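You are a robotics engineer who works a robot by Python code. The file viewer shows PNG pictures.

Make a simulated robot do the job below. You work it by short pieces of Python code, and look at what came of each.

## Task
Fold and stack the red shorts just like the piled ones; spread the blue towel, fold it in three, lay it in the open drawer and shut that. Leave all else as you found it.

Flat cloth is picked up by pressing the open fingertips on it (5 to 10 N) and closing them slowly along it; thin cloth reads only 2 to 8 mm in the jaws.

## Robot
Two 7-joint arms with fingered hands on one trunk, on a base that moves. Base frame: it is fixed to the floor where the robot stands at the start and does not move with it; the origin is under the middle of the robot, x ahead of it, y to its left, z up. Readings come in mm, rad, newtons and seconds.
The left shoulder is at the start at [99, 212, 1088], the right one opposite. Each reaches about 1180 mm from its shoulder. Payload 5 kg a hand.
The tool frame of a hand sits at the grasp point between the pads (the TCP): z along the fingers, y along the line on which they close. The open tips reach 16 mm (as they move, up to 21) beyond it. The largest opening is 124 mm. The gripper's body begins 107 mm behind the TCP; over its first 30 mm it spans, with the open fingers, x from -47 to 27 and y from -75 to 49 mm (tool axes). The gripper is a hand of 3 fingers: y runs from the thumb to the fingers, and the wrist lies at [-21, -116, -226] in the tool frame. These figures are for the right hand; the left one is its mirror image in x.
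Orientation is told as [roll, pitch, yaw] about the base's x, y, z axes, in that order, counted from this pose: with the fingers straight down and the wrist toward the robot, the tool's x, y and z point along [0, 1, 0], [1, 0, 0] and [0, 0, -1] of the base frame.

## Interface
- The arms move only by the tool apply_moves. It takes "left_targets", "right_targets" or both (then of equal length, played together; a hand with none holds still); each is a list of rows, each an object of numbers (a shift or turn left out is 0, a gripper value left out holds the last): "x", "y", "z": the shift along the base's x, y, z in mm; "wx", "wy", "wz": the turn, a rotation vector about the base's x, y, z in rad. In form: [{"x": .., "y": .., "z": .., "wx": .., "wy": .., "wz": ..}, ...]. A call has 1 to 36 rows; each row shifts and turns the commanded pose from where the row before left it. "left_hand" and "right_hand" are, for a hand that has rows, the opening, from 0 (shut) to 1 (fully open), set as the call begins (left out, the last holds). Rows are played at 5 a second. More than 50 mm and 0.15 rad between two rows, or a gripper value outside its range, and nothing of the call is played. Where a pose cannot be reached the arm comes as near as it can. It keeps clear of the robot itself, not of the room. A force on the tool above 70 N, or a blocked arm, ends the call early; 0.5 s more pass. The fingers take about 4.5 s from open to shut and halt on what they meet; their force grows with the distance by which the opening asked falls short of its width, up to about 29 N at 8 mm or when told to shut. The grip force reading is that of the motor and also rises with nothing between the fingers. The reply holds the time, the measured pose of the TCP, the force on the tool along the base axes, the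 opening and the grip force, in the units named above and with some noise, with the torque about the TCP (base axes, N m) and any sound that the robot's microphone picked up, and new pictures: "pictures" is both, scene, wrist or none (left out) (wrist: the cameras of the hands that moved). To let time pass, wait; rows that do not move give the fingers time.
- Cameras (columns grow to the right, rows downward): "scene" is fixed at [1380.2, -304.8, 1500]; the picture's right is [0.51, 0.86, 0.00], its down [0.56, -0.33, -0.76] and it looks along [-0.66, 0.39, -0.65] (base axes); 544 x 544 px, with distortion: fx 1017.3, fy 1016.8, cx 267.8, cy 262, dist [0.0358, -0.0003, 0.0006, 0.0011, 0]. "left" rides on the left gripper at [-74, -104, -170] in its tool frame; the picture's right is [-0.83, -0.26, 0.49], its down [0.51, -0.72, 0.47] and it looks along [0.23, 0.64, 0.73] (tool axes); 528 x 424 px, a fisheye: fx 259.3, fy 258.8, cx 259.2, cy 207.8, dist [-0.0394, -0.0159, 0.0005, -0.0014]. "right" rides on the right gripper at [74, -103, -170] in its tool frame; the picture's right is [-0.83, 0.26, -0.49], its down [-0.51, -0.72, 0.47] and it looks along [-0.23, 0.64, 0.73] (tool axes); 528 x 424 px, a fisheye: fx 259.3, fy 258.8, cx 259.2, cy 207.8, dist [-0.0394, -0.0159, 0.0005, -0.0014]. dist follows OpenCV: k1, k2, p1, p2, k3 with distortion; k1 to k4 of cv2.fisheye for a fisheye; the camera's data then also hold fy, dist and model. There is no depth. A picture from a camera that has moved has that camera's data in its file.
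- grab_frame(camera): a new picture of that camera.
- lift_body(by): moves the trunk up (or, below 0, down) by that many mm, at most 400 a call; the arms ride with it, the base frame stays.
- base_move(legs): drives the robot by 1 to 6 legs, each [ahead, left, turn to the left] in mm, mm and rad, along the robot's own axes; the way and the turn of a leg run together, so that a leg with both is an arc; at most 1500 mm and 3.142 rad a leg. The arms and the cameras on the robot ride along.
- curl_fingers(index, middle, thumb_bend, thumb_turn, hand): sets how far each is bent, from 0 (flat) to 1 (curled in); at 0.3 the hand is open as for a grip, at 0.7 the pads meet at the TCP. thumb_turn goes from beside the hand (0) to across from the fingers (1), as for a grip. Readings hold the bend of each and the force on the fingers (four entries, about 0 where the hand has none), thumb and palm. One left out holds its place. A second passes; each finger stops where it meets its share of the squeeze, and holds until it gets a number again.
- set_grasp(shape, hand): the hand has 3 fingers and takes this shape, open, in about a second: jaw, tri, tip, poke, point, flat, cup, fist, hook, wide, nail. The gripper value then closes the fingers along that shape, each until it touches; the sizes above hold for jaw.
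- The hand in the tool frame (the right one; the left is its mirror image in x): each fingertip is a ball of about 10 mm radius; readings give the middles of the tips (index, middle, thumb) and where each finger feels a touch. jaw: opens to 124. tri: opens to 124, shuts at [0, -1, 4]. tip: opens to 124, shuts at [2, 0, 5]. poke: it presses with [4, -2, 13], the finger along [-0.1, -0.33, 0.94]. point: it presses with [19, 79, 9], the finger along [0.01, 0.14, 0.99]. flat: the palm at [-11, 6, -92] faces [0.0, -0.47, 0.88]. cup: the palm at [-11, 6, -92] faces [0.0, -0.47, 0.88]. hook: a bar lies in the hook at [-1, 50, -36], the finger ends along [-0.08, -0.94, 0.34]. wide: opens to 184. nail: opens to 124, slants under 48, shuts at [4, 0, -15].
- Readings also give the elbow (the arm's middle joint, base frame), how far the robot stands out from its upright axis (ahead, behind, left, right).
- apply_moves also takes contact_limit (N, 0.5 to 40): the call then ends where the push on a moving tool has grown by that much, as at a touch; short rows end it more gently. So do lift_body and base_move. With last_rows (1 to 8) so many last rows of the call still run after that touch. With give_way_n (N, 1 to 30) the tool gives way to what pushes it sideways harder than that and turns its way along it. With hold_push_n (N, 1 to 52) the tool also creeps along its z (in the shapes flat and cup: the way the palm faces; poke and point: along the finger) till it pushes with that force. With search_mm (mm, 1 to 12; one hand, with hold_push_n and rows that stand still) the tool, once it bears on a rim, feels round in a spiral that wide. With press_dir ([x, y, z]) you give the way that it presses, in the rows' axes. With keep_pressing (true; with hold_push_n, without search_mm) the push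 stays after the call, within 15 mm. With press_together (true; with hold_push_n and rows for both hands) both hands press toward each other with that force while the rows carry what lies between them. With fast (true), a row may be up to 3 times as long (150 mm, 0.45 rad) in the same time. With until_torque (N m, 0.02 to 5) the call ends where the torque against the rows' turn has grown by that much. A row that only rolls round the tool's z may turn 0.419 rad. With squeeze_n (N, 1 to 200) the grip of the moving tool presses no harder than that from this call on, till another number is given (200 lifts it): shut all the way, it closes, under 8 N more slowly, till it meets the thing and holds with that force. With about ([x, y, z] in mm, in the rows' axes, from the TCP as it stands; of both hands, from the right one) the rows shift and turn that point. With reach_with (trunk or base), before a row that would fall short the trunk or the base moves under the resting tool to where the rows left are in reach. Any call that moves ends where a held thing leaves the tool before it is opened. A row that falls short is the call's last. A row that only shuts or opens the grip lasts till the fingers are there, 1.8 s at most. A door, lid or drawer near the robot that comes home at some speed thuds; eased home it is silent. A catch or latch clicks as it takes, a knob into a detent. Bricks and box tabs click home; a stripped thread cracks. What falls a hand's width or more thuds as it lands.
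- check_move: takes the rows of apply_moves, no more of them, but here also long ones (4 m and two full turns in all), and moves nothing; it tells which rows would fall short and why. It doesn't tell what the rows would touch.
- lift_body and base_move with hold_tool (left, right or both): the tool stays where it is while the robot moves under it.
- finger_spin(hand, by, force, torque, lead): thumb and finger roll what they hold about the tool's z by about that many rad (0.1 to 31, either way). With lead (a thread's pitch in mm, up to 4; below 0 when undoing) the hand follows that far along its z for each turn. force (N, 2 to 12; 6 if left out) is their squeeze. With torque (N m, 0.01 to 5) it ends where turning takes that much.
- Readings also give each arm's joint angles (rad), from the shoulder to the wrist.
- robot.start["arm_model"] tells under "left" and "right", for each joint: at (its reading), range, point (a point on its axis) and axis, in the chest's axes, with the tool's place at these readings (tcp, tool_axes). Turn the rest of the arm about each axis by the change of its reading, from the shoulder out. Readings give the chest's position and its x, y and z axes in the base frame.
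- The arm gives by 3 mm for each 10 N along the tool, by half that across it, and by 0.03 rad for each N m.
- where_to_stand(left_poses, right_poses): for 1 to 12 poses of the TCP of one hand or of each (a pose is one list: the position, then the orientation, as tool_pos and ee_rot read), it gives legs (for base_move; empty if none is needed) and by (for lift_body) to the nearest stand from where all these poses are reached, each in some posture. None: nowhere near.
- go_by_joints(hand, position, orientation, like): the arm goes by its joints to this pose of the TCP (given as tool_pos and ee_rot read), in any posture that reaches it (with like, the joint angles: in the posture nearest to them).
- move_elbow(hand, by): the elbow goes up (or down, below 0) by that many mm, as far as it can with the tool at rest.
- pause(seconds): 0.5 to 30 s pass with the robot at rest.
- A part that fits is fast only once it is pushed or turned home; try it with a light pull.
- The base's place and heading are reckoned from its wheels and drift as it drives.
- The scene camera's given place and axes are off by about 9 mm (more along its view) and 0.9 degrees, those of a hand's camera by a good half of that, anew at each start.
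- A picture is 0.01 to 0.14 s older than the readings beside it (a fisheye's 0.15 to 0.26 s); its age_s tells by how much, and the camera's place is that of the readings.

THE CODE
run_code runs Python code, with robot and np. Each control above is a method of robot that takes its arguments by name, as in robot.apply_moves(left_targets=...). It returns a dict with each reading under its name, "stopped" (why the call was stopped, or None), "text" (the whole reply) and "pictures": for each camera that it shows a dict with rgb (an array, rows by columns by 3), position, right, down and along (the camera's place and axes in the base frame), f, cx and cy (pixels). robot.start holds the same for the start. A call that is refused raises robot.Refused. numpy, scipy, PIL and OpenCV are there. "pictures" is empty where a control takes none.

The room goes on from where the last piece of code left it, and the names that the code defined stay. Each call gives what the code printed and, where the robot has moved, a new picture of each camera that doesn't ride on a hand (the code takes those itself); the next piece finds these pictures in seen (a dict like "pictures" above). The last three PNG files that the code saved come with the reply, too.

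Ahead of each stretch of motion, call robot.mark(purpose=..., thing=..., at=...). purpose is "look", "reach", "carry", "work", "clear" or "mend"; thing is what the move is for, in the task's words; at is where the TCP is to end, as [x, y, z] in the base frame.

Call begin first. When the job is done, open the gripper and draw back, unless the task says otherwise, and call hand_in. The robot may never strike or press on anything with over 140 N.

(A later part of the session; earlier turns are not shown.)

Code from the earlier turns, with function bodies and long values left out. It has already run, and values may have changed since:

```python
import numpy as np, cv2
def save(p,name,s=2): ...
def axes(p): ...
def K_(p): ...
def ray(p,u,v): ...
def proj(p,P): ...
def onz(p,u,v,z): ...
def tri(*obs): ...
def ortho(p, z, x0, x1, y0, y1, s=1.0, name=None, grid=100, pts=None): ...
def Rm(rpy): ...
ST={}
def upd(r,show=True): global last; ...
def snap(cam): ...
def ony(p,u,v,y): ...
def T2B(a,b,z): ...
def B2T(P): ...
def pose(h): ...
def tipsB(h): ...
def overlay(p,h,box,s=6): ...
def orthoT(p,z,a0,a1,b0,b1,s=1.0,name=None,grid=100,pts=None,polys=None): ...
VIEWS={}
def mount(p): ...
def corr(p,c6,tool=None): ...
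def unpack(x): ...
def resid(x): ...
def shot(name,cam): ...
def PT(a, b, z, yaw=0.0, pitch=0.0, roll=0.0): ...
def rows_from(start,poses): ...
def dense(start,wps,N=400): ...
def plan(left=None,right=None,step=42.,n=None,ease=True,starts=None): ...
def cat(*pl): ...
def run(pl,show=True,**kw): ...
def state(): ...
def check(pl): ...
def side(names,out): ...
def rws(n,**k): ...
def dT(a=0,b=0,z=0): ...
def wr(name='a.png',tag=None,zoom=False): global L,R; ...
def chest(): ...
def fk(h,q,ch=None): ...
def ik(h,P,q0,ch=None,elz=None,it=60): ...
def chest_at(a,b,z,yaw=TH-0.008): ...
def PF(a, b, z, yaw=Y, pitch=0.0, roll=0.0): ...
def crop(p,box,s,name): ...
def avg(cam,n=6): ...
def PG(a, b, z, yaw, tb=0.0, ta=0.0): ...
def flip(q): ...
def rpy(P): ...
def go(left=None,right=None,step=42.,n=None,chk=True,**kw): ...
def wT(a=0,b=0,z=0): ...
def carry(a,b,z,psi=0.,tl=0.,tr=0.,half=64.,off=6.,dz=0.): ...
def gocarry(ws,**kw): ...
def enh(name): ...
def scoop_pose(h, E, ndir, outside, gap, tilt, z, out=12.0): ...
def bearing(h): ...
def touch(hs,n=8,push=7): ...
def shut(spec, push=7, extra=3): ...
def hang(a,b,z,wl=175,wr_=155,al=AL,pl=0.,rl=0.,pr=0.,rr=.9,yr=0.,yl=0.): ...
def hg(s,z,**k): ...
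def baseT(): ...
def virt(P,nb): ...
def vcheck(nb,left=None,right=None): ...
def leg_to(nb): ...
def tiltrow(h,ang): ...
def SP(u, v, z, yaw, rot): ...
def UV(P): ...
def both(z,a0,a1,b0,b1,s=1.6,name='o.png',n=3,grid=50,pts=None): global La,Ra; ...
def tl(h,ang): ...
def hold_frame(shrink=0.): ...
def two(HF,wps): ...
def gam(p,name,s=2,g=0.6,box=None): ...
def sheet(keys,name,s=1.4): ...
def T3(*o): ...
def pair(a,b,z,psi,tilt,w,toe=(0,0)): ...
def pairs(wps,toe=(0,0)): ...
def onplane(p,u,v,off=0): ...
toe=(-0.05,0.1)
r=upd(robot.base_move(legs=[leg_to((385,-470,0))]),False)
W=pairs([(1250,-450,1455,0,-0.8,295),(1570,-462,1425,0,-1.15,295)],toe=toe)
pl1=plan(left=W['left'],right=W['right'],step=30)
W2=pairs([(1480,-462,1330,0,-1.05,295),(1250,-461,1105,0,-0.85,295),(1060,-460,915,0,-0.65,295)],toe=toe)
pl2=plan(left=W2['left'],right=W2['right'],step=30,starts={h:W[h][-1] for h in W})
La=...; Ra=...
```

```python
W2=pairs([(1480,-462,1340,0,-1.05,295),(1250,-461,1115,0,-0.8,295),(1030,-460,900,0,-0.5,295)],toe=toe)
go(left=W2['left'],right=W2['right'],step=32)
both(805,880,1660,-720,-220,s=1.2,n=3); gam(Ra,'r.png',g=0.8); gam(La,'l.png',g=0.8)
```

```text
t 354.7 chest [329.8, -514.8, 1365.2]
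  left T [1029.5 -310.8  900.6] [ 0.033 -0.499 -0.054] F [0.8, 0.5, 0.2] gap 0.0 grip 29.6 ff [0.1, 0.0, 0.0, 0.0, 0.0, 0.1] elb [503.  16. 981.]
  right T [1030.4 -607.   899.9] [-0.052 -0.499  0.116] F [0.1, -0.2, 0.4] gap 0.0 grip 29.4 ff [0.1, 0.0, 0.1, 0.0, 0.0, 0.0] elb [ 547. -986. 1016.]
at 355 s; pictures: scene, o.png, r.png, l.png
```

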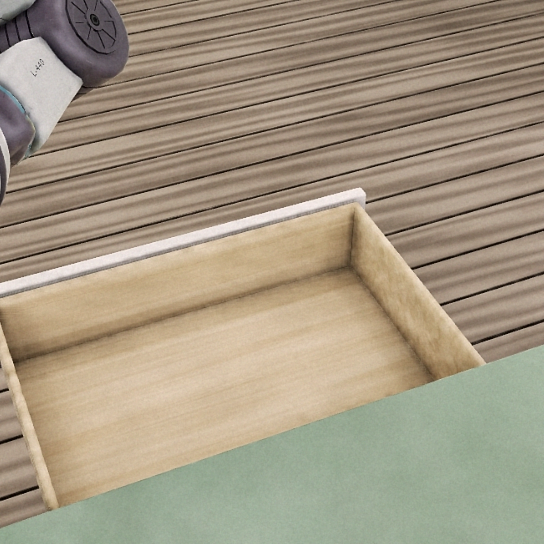

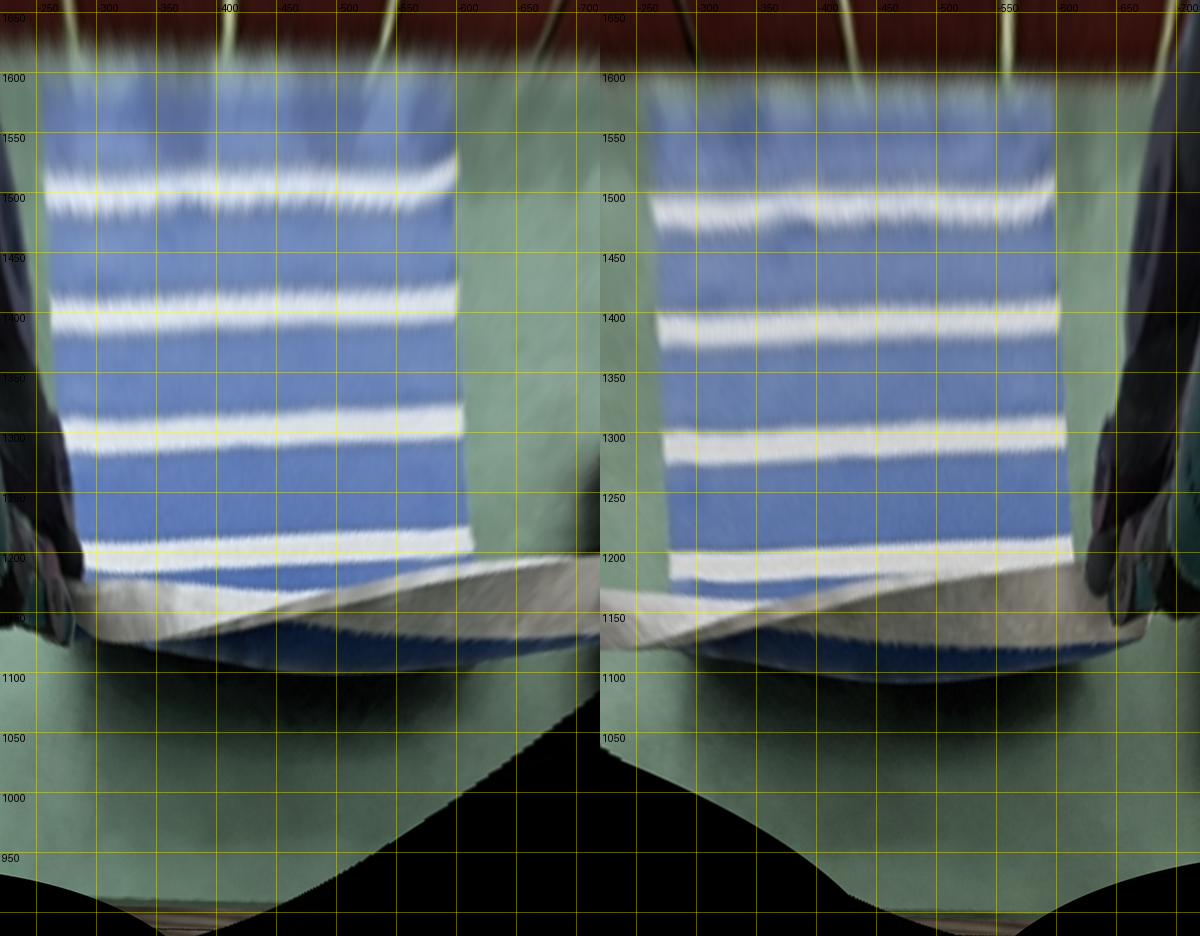

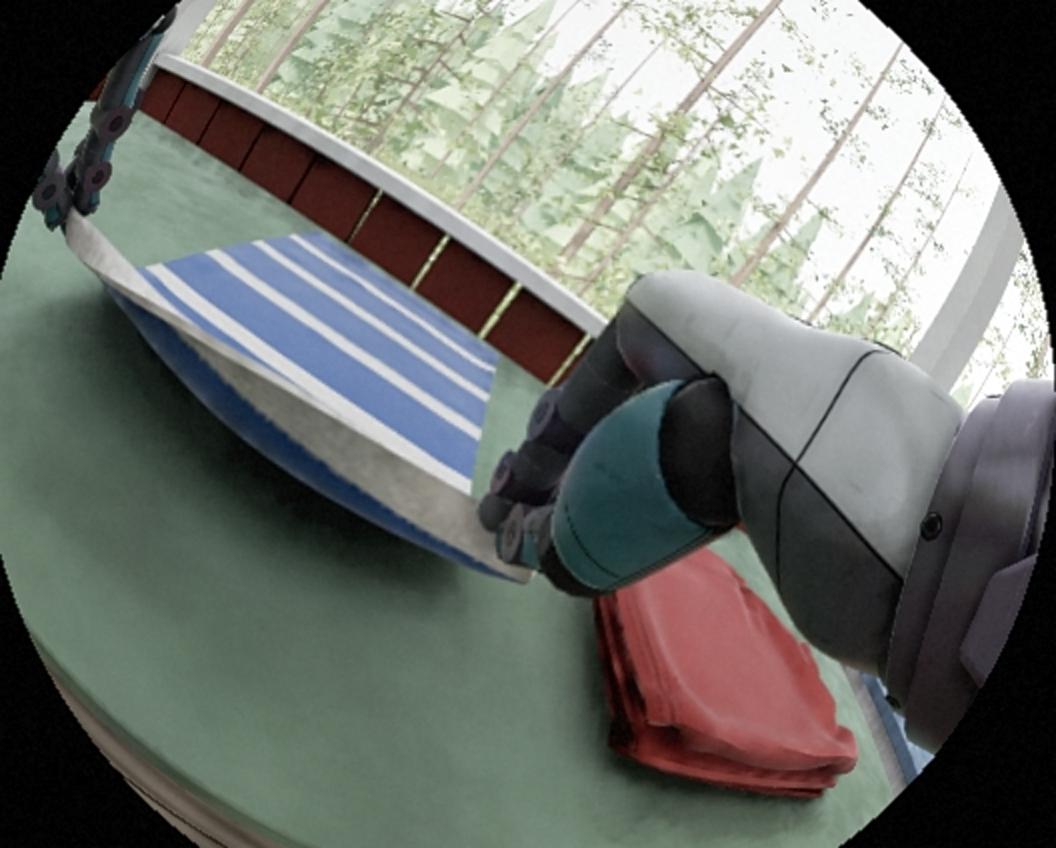

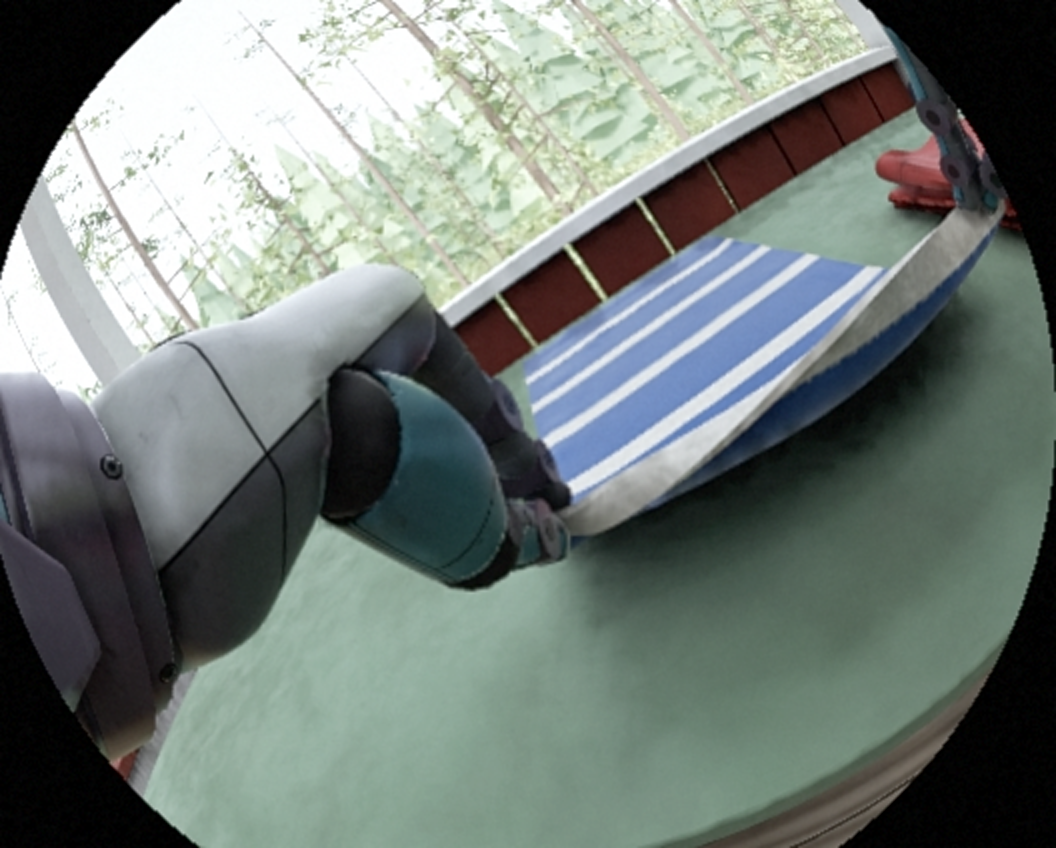

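```python
W2=pairs([(985,-458,855,0.02,-0.6,295),(950,-457,837,0.025,-0.68,295)],toe=toe)
W2['left'][-1]=(W2['left'][-1][0]+np.array([0,0,3.]),W2['left'][-1][1])
go(left=W2['left'],right=W2['right'],step=24)
robot.mark(purpose='clear',thing='blue towel',at=T2B(900,-605,880).tolist())
def rel(s): return [dT(0,0,0),dT(0,0,1),dT(0,0,1),dT(0,0,0),dT(-2,s*.5,0),dT(-6,s*1,1),dT(-10,s*2,2),dT(-12,s*2,6),dT(-10,s*1,14),dT(-4,0,20)]
run({'left_targets':rel(1),'right_targets':rel(-1)},left_hand=0.24,right_hand=0.24,show=False)
W=pairs([(960,-450,980,0.02,-0.3,310),(1080,-445,1040,0.02,0.05,310)])
go(left=W['left'],right=W['right'],left_hand=0.31,right_hand=0.31)
both(805,880,1660,-720,-220,s=1.3,n=3); gam(Ra,'r.png',g=0.8); gam(La,'l.png',g=0.8)
```

```text
t 357.3 chest [329.1, -514.8, 1365.5]
  left T [ 946.2 -310.1  840. ] [ 0.042 -0.676 -0.045] F [0.6, 0.7, 0.4] gap 0.0 grip 29.5 ff [0.0, 0.0, 0.0, 0.0, 0.1, 0.1] elb [372.  -8. 956.]
  right T [ 953.2 -605.1  837.4] [-0.08  -0.676  0.15 ] F [0.1, -0.4, 0.4] gap 0.0 grip 29.0 ff [0.0, 0.0, 0.0, 0.1, 0.1, 0.0] elb [ 448. -986.  990.]
t 363.3 chest [329.1, -515.0, 1365.1]
  left T [1076.5 -290.3 1040.8] [0.002 0.045 0.018] F [0.7, 0.6, -0.5] gap 37.8 grip 0.0 ff [0.1, 0.1, 0.0, 0.0, 0.1, 0.0] elb [ 681.  -26. 1044.]
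  right T [1083.1 -600.5 1040.1] [0.002 0.054 0.018] F [0.6, -0.6, 0.3] gap 36.5 grip 0.1 ff [0.0, 0.1, 0.0, 0.0, 0.0, 0.0] elb [ 712. -915. 1072.]
at 363 s; pictures: scene, o.png, r.png, l.png
```

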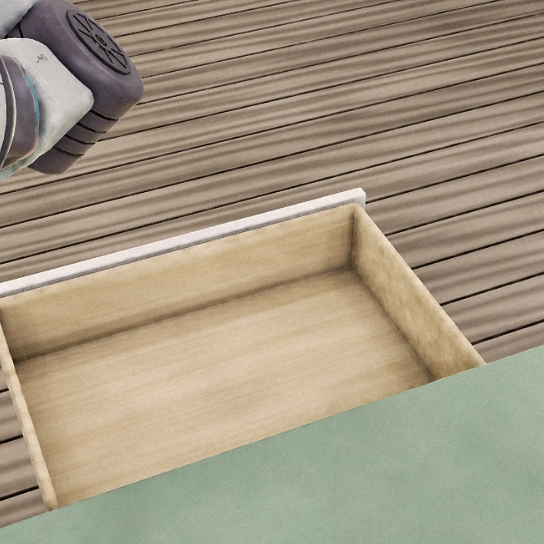

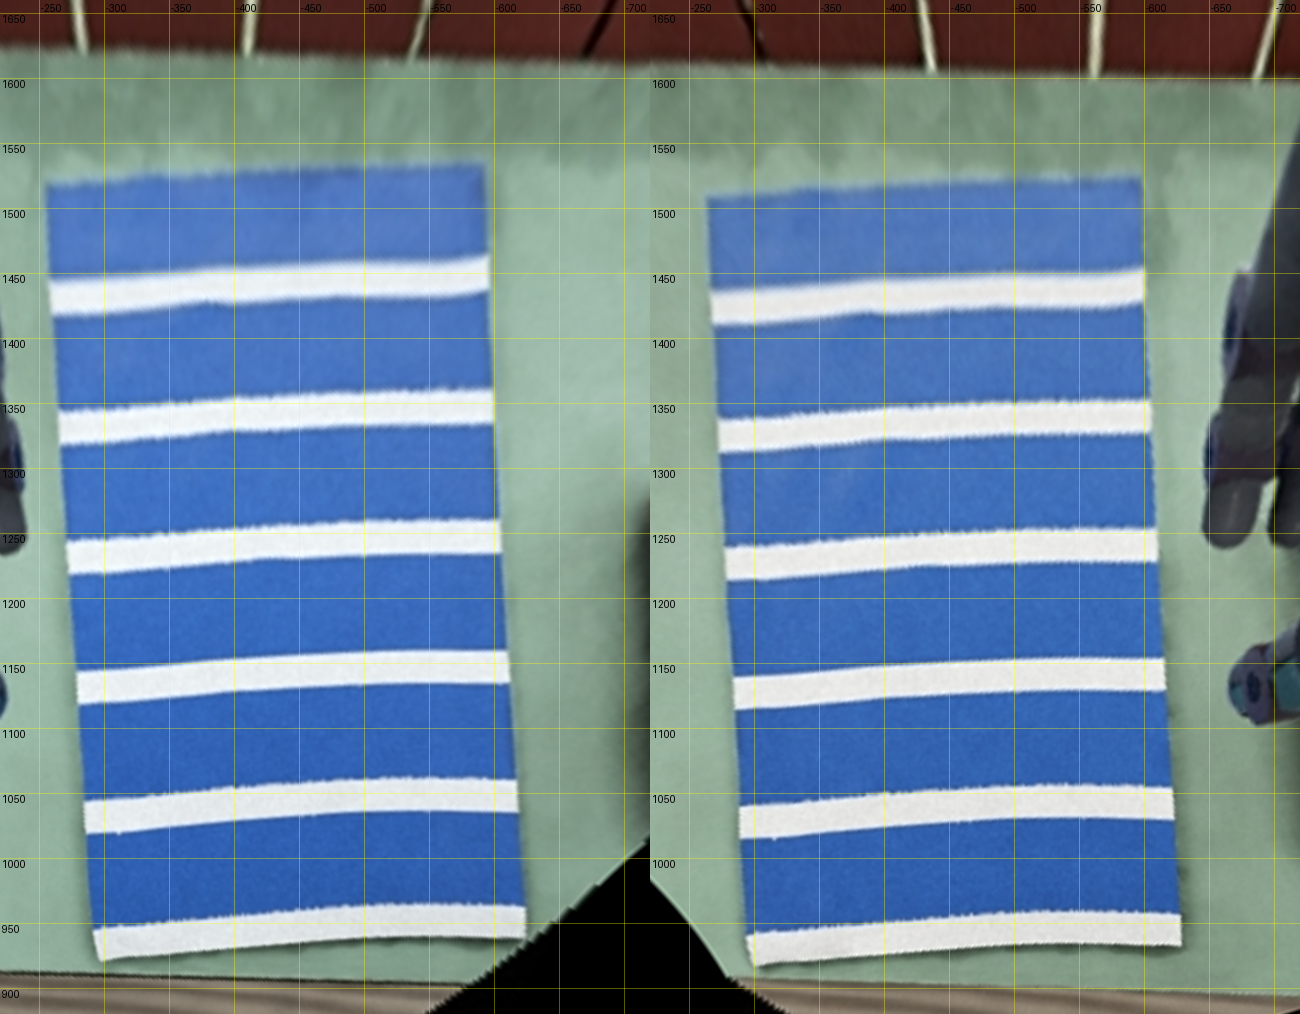

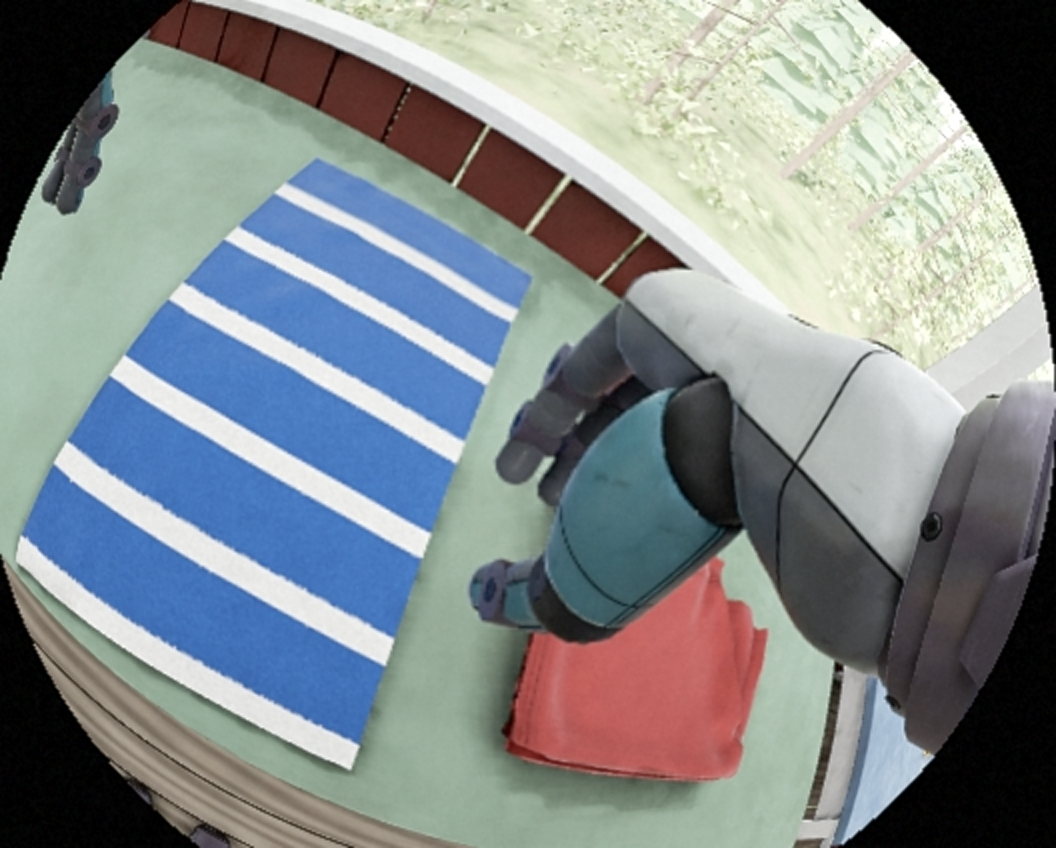

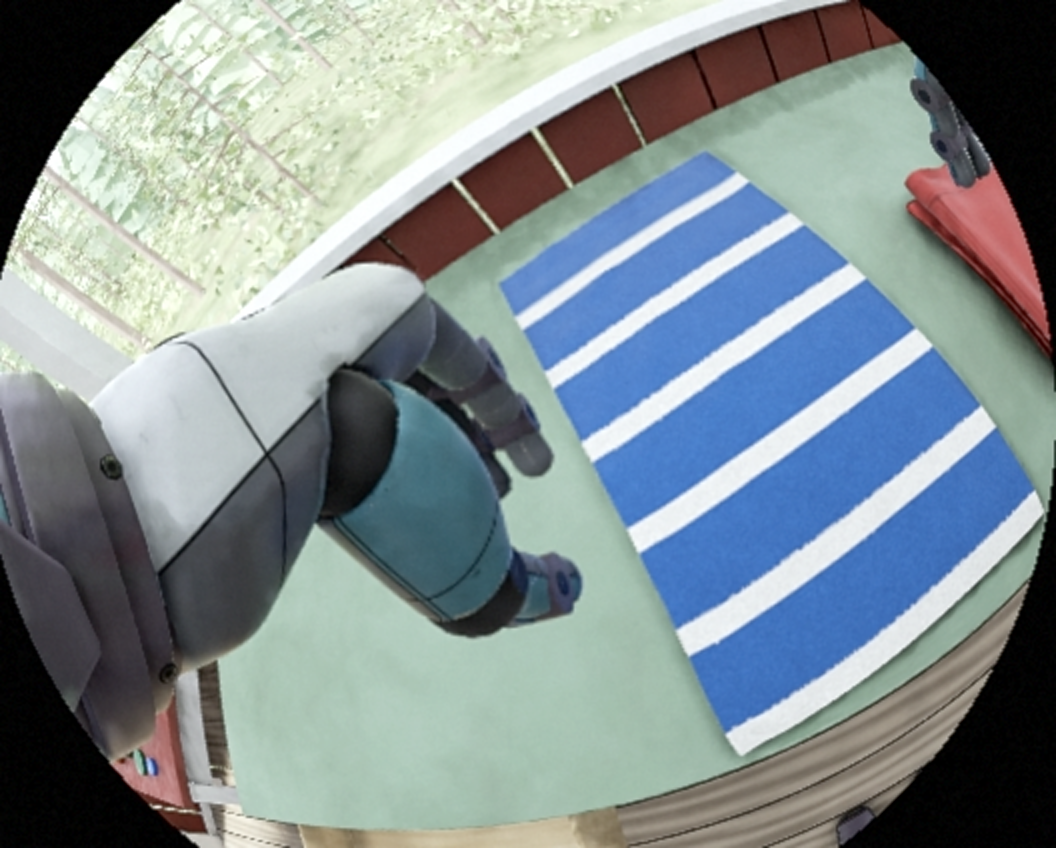

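```python
VIEWS['Lspread']=La; VIEWS['Rspread']=Ra
ps=0.053
W=pairs([(1507,-430,818,ps,0.06,290),(1540,-428,840,ps,0.0,290),(1360,-437,1000,ps,-0.3,290),(1165,-448,838,ps,-0.68,290),(1110,-451,870,ps,-0.6,290),(968,-459,819,ps,-0.06,290),(1140,-449,1000,ps,0.25,290),(1345,-438,845,ps,0.6,290),(1390,-436,870,ps,0.6,290)])
for a0 in(440,470,500,530,560): vcheck((a0,-450,0.04),W['left'],W['right'])
```

```text
(440, -450, 0.04) ['left hand would fall short: row 1, 2, 3, 8, 9 (row 1: the arm is stretched; short by 69.0 mm and 0.0 rad; the last pose is in reach with the trunk moved by -100.0 mm; with reach_with the robot looks for a place from which the rows are in reach)', 'right hand would fall short: row 1, 2, 3, 8, 9 (row 1: the arm is stretched; short by 72.0 mm and 0.0 rad; the last pose is in reach with the trunk moved by -100.0 mm; with reach_with the robot looks for a place from which the rows are in reach)']
(470, -450, 0.04) ['left hand would fall short: row 1, 2, 9 (row 1: the arm is stretched; short by 40.0 mm and 0.0 rad; the last pose is in reach with the trunk moved by -50.0 mm; with reach_with the robot looks for a place from which the rows are in reach)', 'right hand would fall short: row 1, 2, 9 (row 1: the arm is stretched; short by 43.0 mm and 0.0 rad; the last pose is in reach with the trunk moved by -50.0 mm; with reach_with the robot looks for a place from which the rows are in reach)']
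(500, -450, 0.04) ['left hand would fall short: row 1, 2, 9 (row 1: the arm is stretched; short by 11.0 mm and 0.0 rad; the last pose is in reach with the trunk moved by -150.0 mm; with reach_with the robot looks for a place from which the rows are in reach)', 'right hand would fall short: row 1, 2, 9 (row 1: the arm is stretched; short by 14.0 mm and 0.0 rad; the last pose is in reach with the trunk moved by -150.0 mm; with reach_with the robot looks for a place from which the rows are in reach)']
(530, -450, 0.04) ['every row is in reach']
(560, -450, 0.04) ['every row is in reach']
at 363 s; pictures: scene
```

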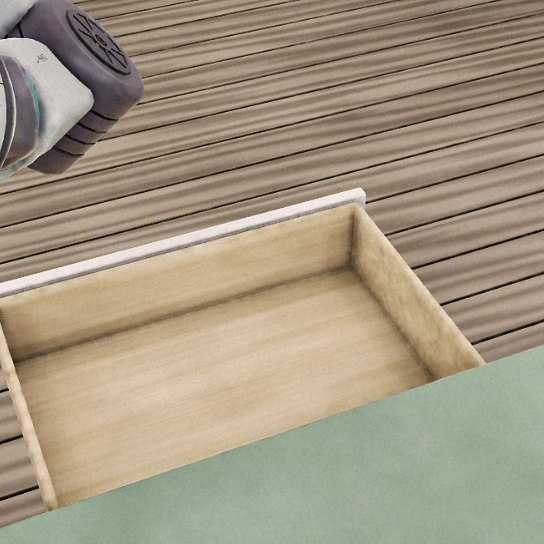

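```python
robot.mark(purpose='reach',thing='blue towel',at=T2B(1512,-576,820).tolist())
r=upd(robot.base_move(legs=[leg_to((548,-450,0.04))]),False); print(r['stopped'],baseT())
W=pairs([(1440,-432,950,ps,0.06,296),(1495,-430,875,ps,0.06,296)])
go(left=W['left'],right=W['right'])
both(804,1380,1620,-660,-200,s=1.6,n=4,grid=25)
```

```text
None (np.float64(552.2185523768022), np.float64(-451.82673715802724), 0.035)
t 368.5 chest [498.3, -513.9, 1365.1]
  left T [1487.3 -282.2  875.1] [0.    0.058 0.054] F [0.7, 0.4, 0.1] gap 37.8 grip 0.0 ff [0.0, 0.1, 0.1, 0.1, 0.0, 0.0] elb [ 956. -152. 1094.]
  right T [1503.8 -576.8  875.1] [-0.002  0.061  0.051] F [0.5, -0.7, 0.2] gap 36.5 grip 0.1 ff [0.0, 0.0, 0.0, 0.0, 0.0, 0.0] elb [ 984. -746. 1113.]
at 369 s; pictures: scene, o1.png, o2.png, o.png
```

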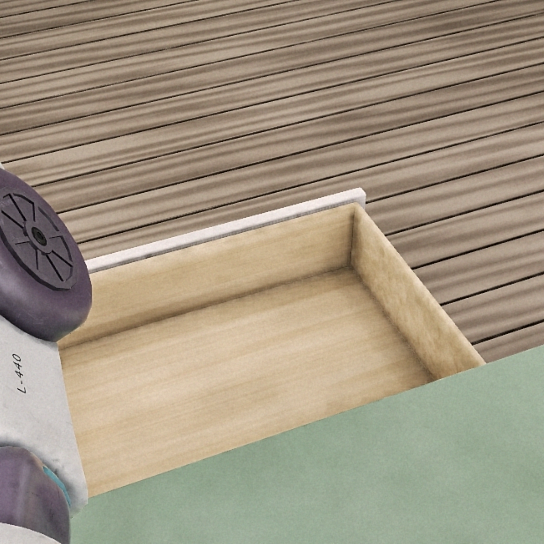

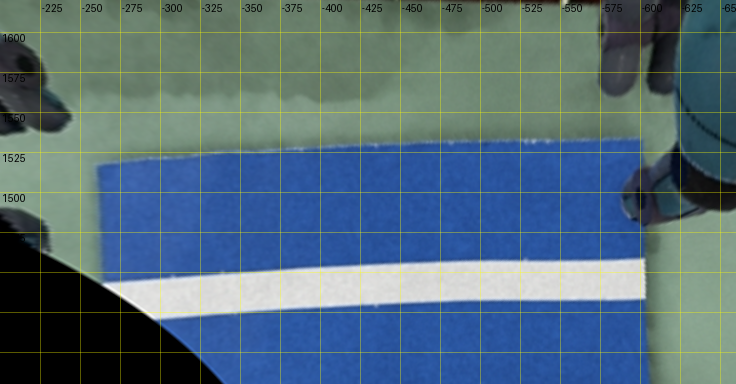

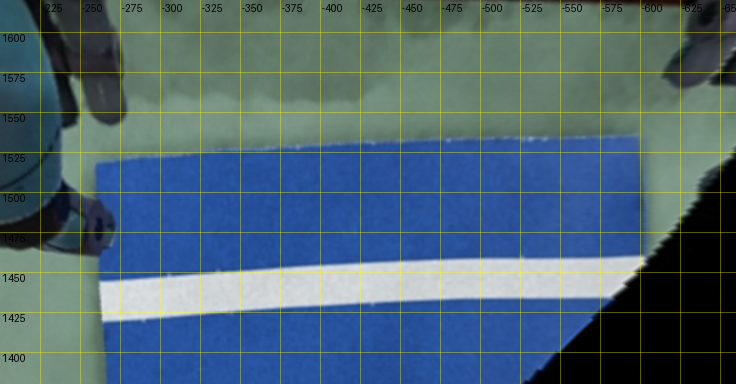

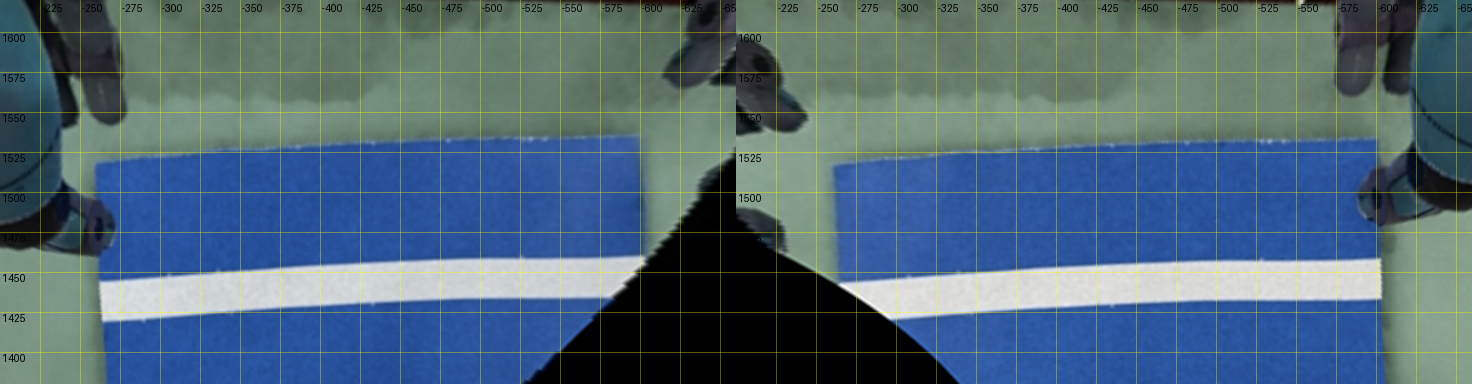

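```python
Pl=scoop_pose('left',(1520.5,-283),0.07,'fingers',38,0.03,831,out=12); Pr=scoop_pose('right',(1533.5,-578),0.03,'fingers',38,0.03,827,out=12)
go(left=[Pl],right=[Pr],n=4,show=False)
touch(['left','right'])
print(ST['left_finger forces'],ST['right_finger forces'])
wr(zoom=True,name='z.png')
```

```text
STOPPED stopped in row 5 (left hand): the force on the tool changed by as much as was asked; the commanded pose now lies on the row's line, as far along as the tool got
t 372.9 chest [496.6, -513.9, 1365.1]
  left T [1502.9 -283.8  822.6] [0.002 0.031 0.071] F [1.6, 1.1, 7.4] gap 36.2 grip 0.1 ff [2.9, 0.0, 0.1, 0.1, 0.0, 0.0] elb [ 964. -177. 1099.]
  right T [1515.7 -579.3  818.6] [0.002 0.028 0.03 ] F [1.4, -0.9, 6.8] gap 37.9 grip 0.0 ff [3.6, 0.1, 0.0, 0.0, 0.0, 0.1] elb [ 986. -720. 1108.]
bearing y {'left': -30, 'right': -15}
[2.9, 0.0, 0.1, 0.1, 0.0, 0.0] [3.6, 0.1, 0.0, 0.0, 0.0, 0.1]
at 373 s; pictures: scene, z.png, l.png, r.png
```

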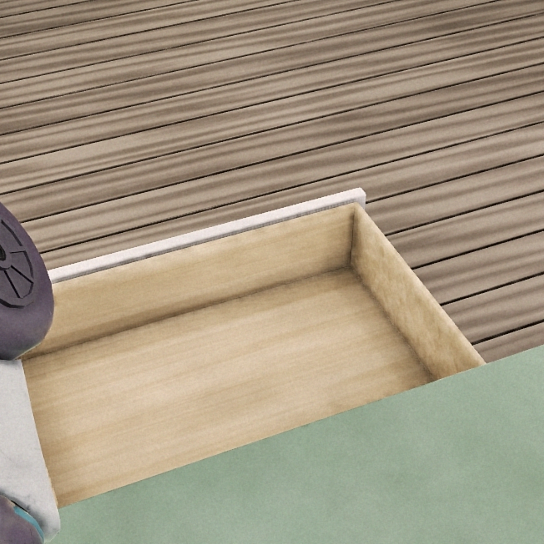

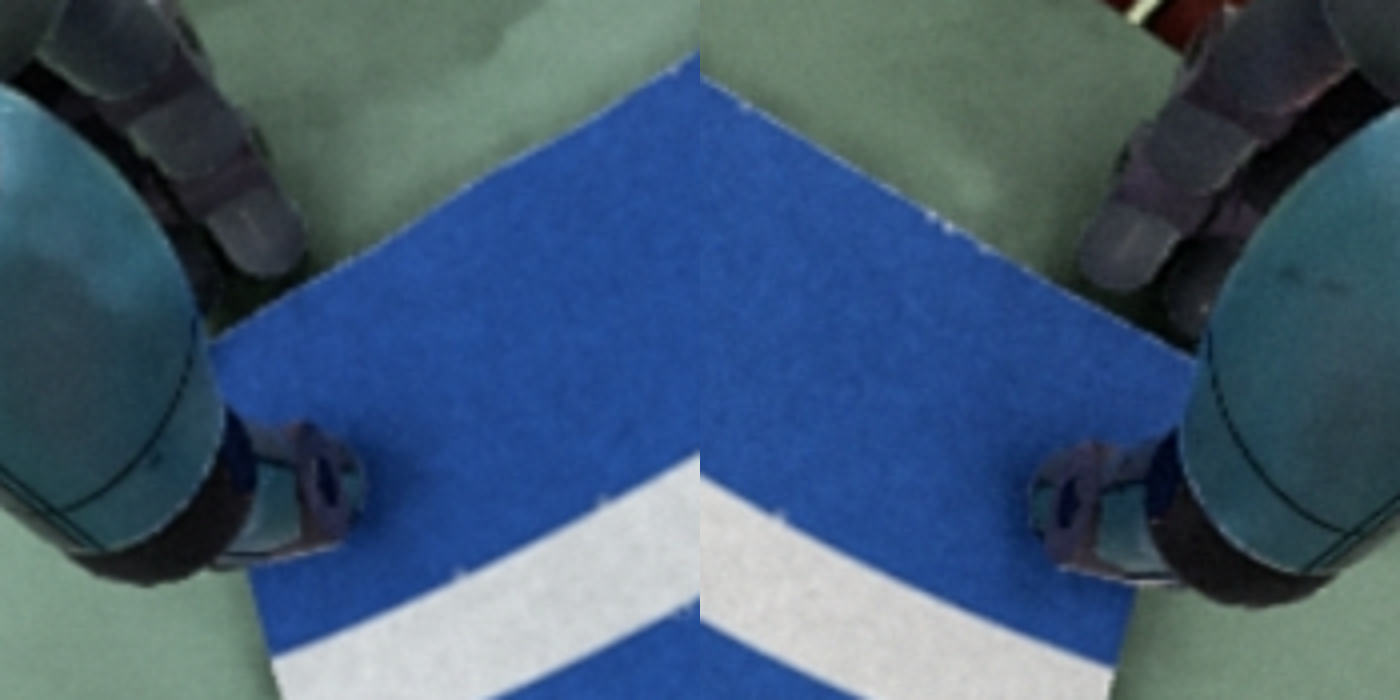

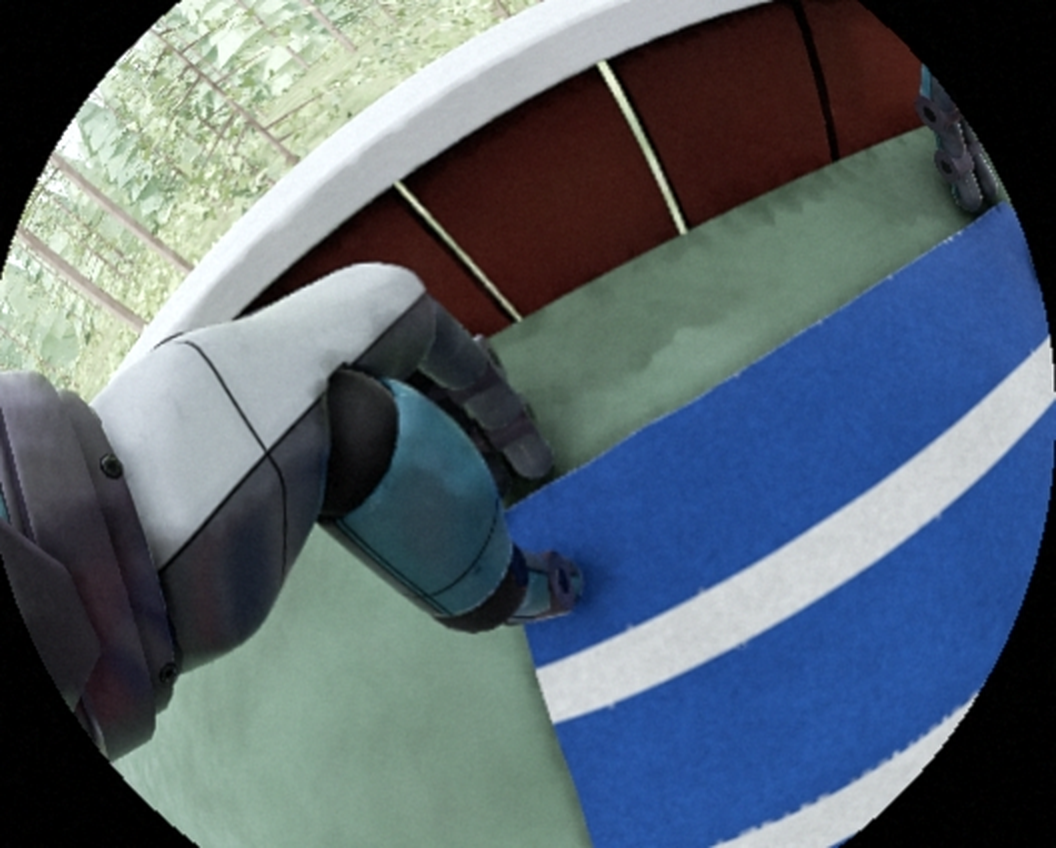

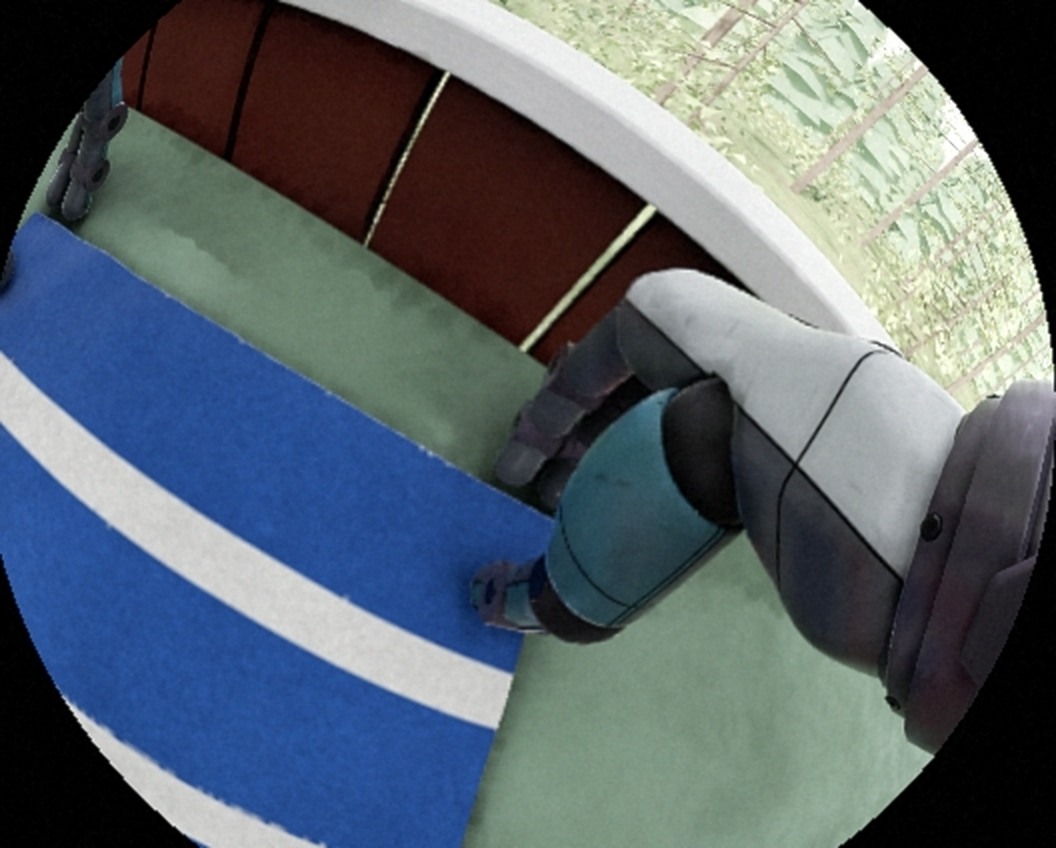

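```python
robot.mark(purpose='work',thing='blue towel',at=T2B(1175,-595,838).tolist())
shut({'left':(0,0),'right':(0,0)},push=7)
HF,c0,psi0=hold_frame(0); print(c0,psi0)
W=two(HF,[(c0[0]+10,c0[1],850,psi0,0),(c0[0]+5,c0[1],885,psi0,-0.08)])
go(left=W['left'],right=W['right'],step=18)
wr(tag='u1')
```

```text
t 377.2 chest [496.7, -513.8, 1364.8]
  left T [1503.  -284.   822.8] [0.001 0.03  0.072] F [1.3, 1.3, 6.0] gap 0.0 grip 29.0 ff [0.1, 0.0, 0.0, 0.0, 0.0, 0.0] elb [ 964. -177. 1098.]
  right T [1515.5 -579.3  818.2] [0.    0.031 0.028] F [-1.5, -1.0, 6.6] gap 0.0 grip 28.8 ff [0.0, 0.1, 0.1, 0.0, 0.0, 0.0] elb [ 986. -719. 1108.]
{'left': [[-7.8, 2.6, 5.0], [14.3, -0.6, 4.2], [0.4, -15.8, 3.8]], 'right': [[7.8, 2.9, 4.2], [-14.4, 0.3, 4.2], [0.1, -15.8, 4.7]]}
[1509.253 -431.621  820.5  ] 0.04214858804672211
t 379.5 chest [499.0, -513.9, 1364.7]
  left T [1507.9 -284.1  881.6] [ 0.    -0.049  0.073] F [0.9, 0.1, -0.1] gap 0.0 grip 29.5 ff [0.0, 0.0, 0.0, 0.0, 0.0, 0.0] elb [ 953. -152. 1090.]
  right T [1521.5 -579.2  878.1] [ 0.004 -0.052  0.028] F [0.3, -0.1, -0.1] gap 0.0 grip 29.1 ff [0.1, 0.1, 0.0, 0.2, 0.0, 0.0] elb [ 976. -750. 1101.]
at 380 s; pictures: scene, l.png, r.png
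```

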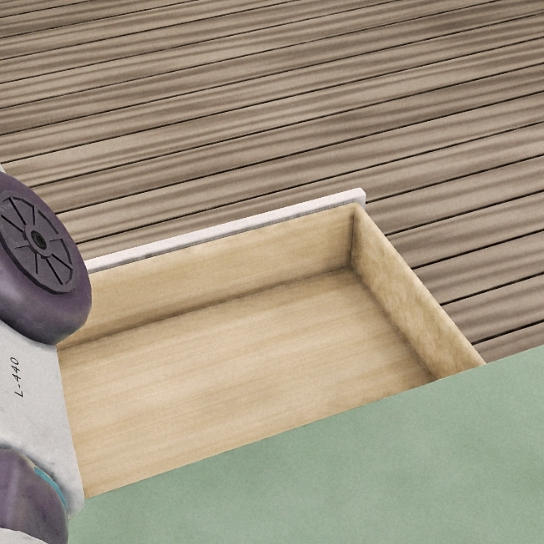

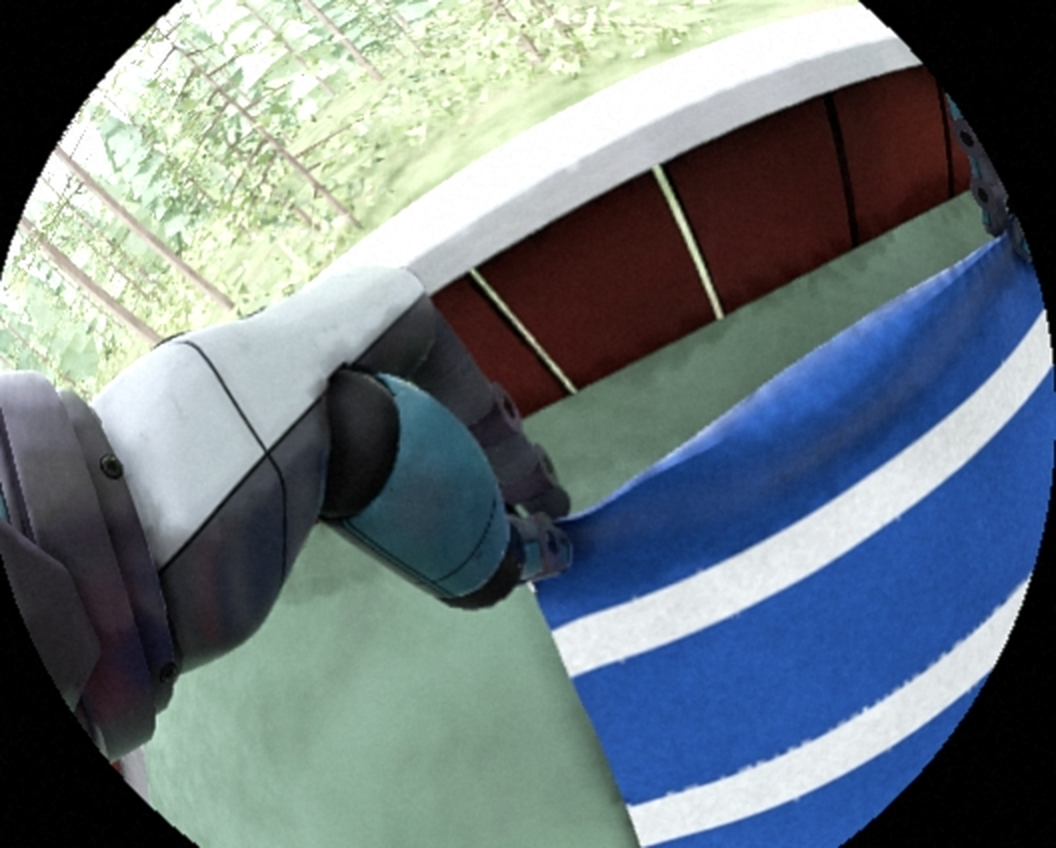

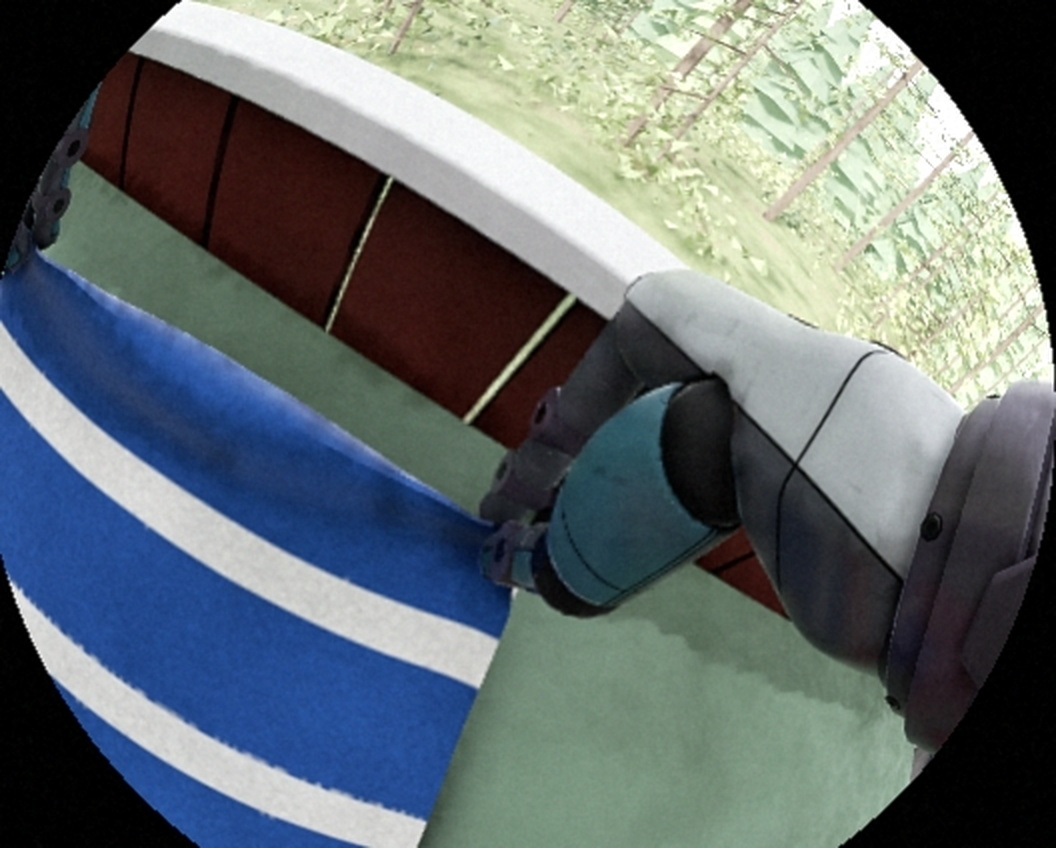

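```python
def ax(a): return -431.6+(a-1509)*0.053
W=two(HF,[(1450,ax(1450),945,0.05,-0.15),(1360,ax(1360),972,0.053,-0.25),(1270,ax(1270),935,0.055,-0.33),(1215,ax(1215),885,0.055,-0.4)])
go(left=W['left'],right=W['right'],step=24)
both(804,1000,1480,-680,-220,s=1.5,n=3,grid=50); gam(Ra,'r.png',g=0.8); gam(La,'l.png',g=0.8)
```

```text
t 384.2 chest [498.8, -514.0, 1365.0]
  left T [1207.9 -299.   887.9] [-0.012 -0.363  0.08 ] F [0.7, 0.4, 0.2] gap 0.0 grip 29.2 ff [0.1, 0.1, 0.0, 0.0, 0.1, 0.0] elb [689. -10. 958.]
  right T [1223.1 -595.3  882.6] [ 0.002 -0.359  0.044] F [0.4, 0.0, 0.2] gap 0.0 grip 29.6 ff [0.0, 0.0, 0.0, 0.0, 0.0, 0.0] elb [ 722. -931.  989.]
at 384 s; pictures: scene, o.png, r.png, l.png
```

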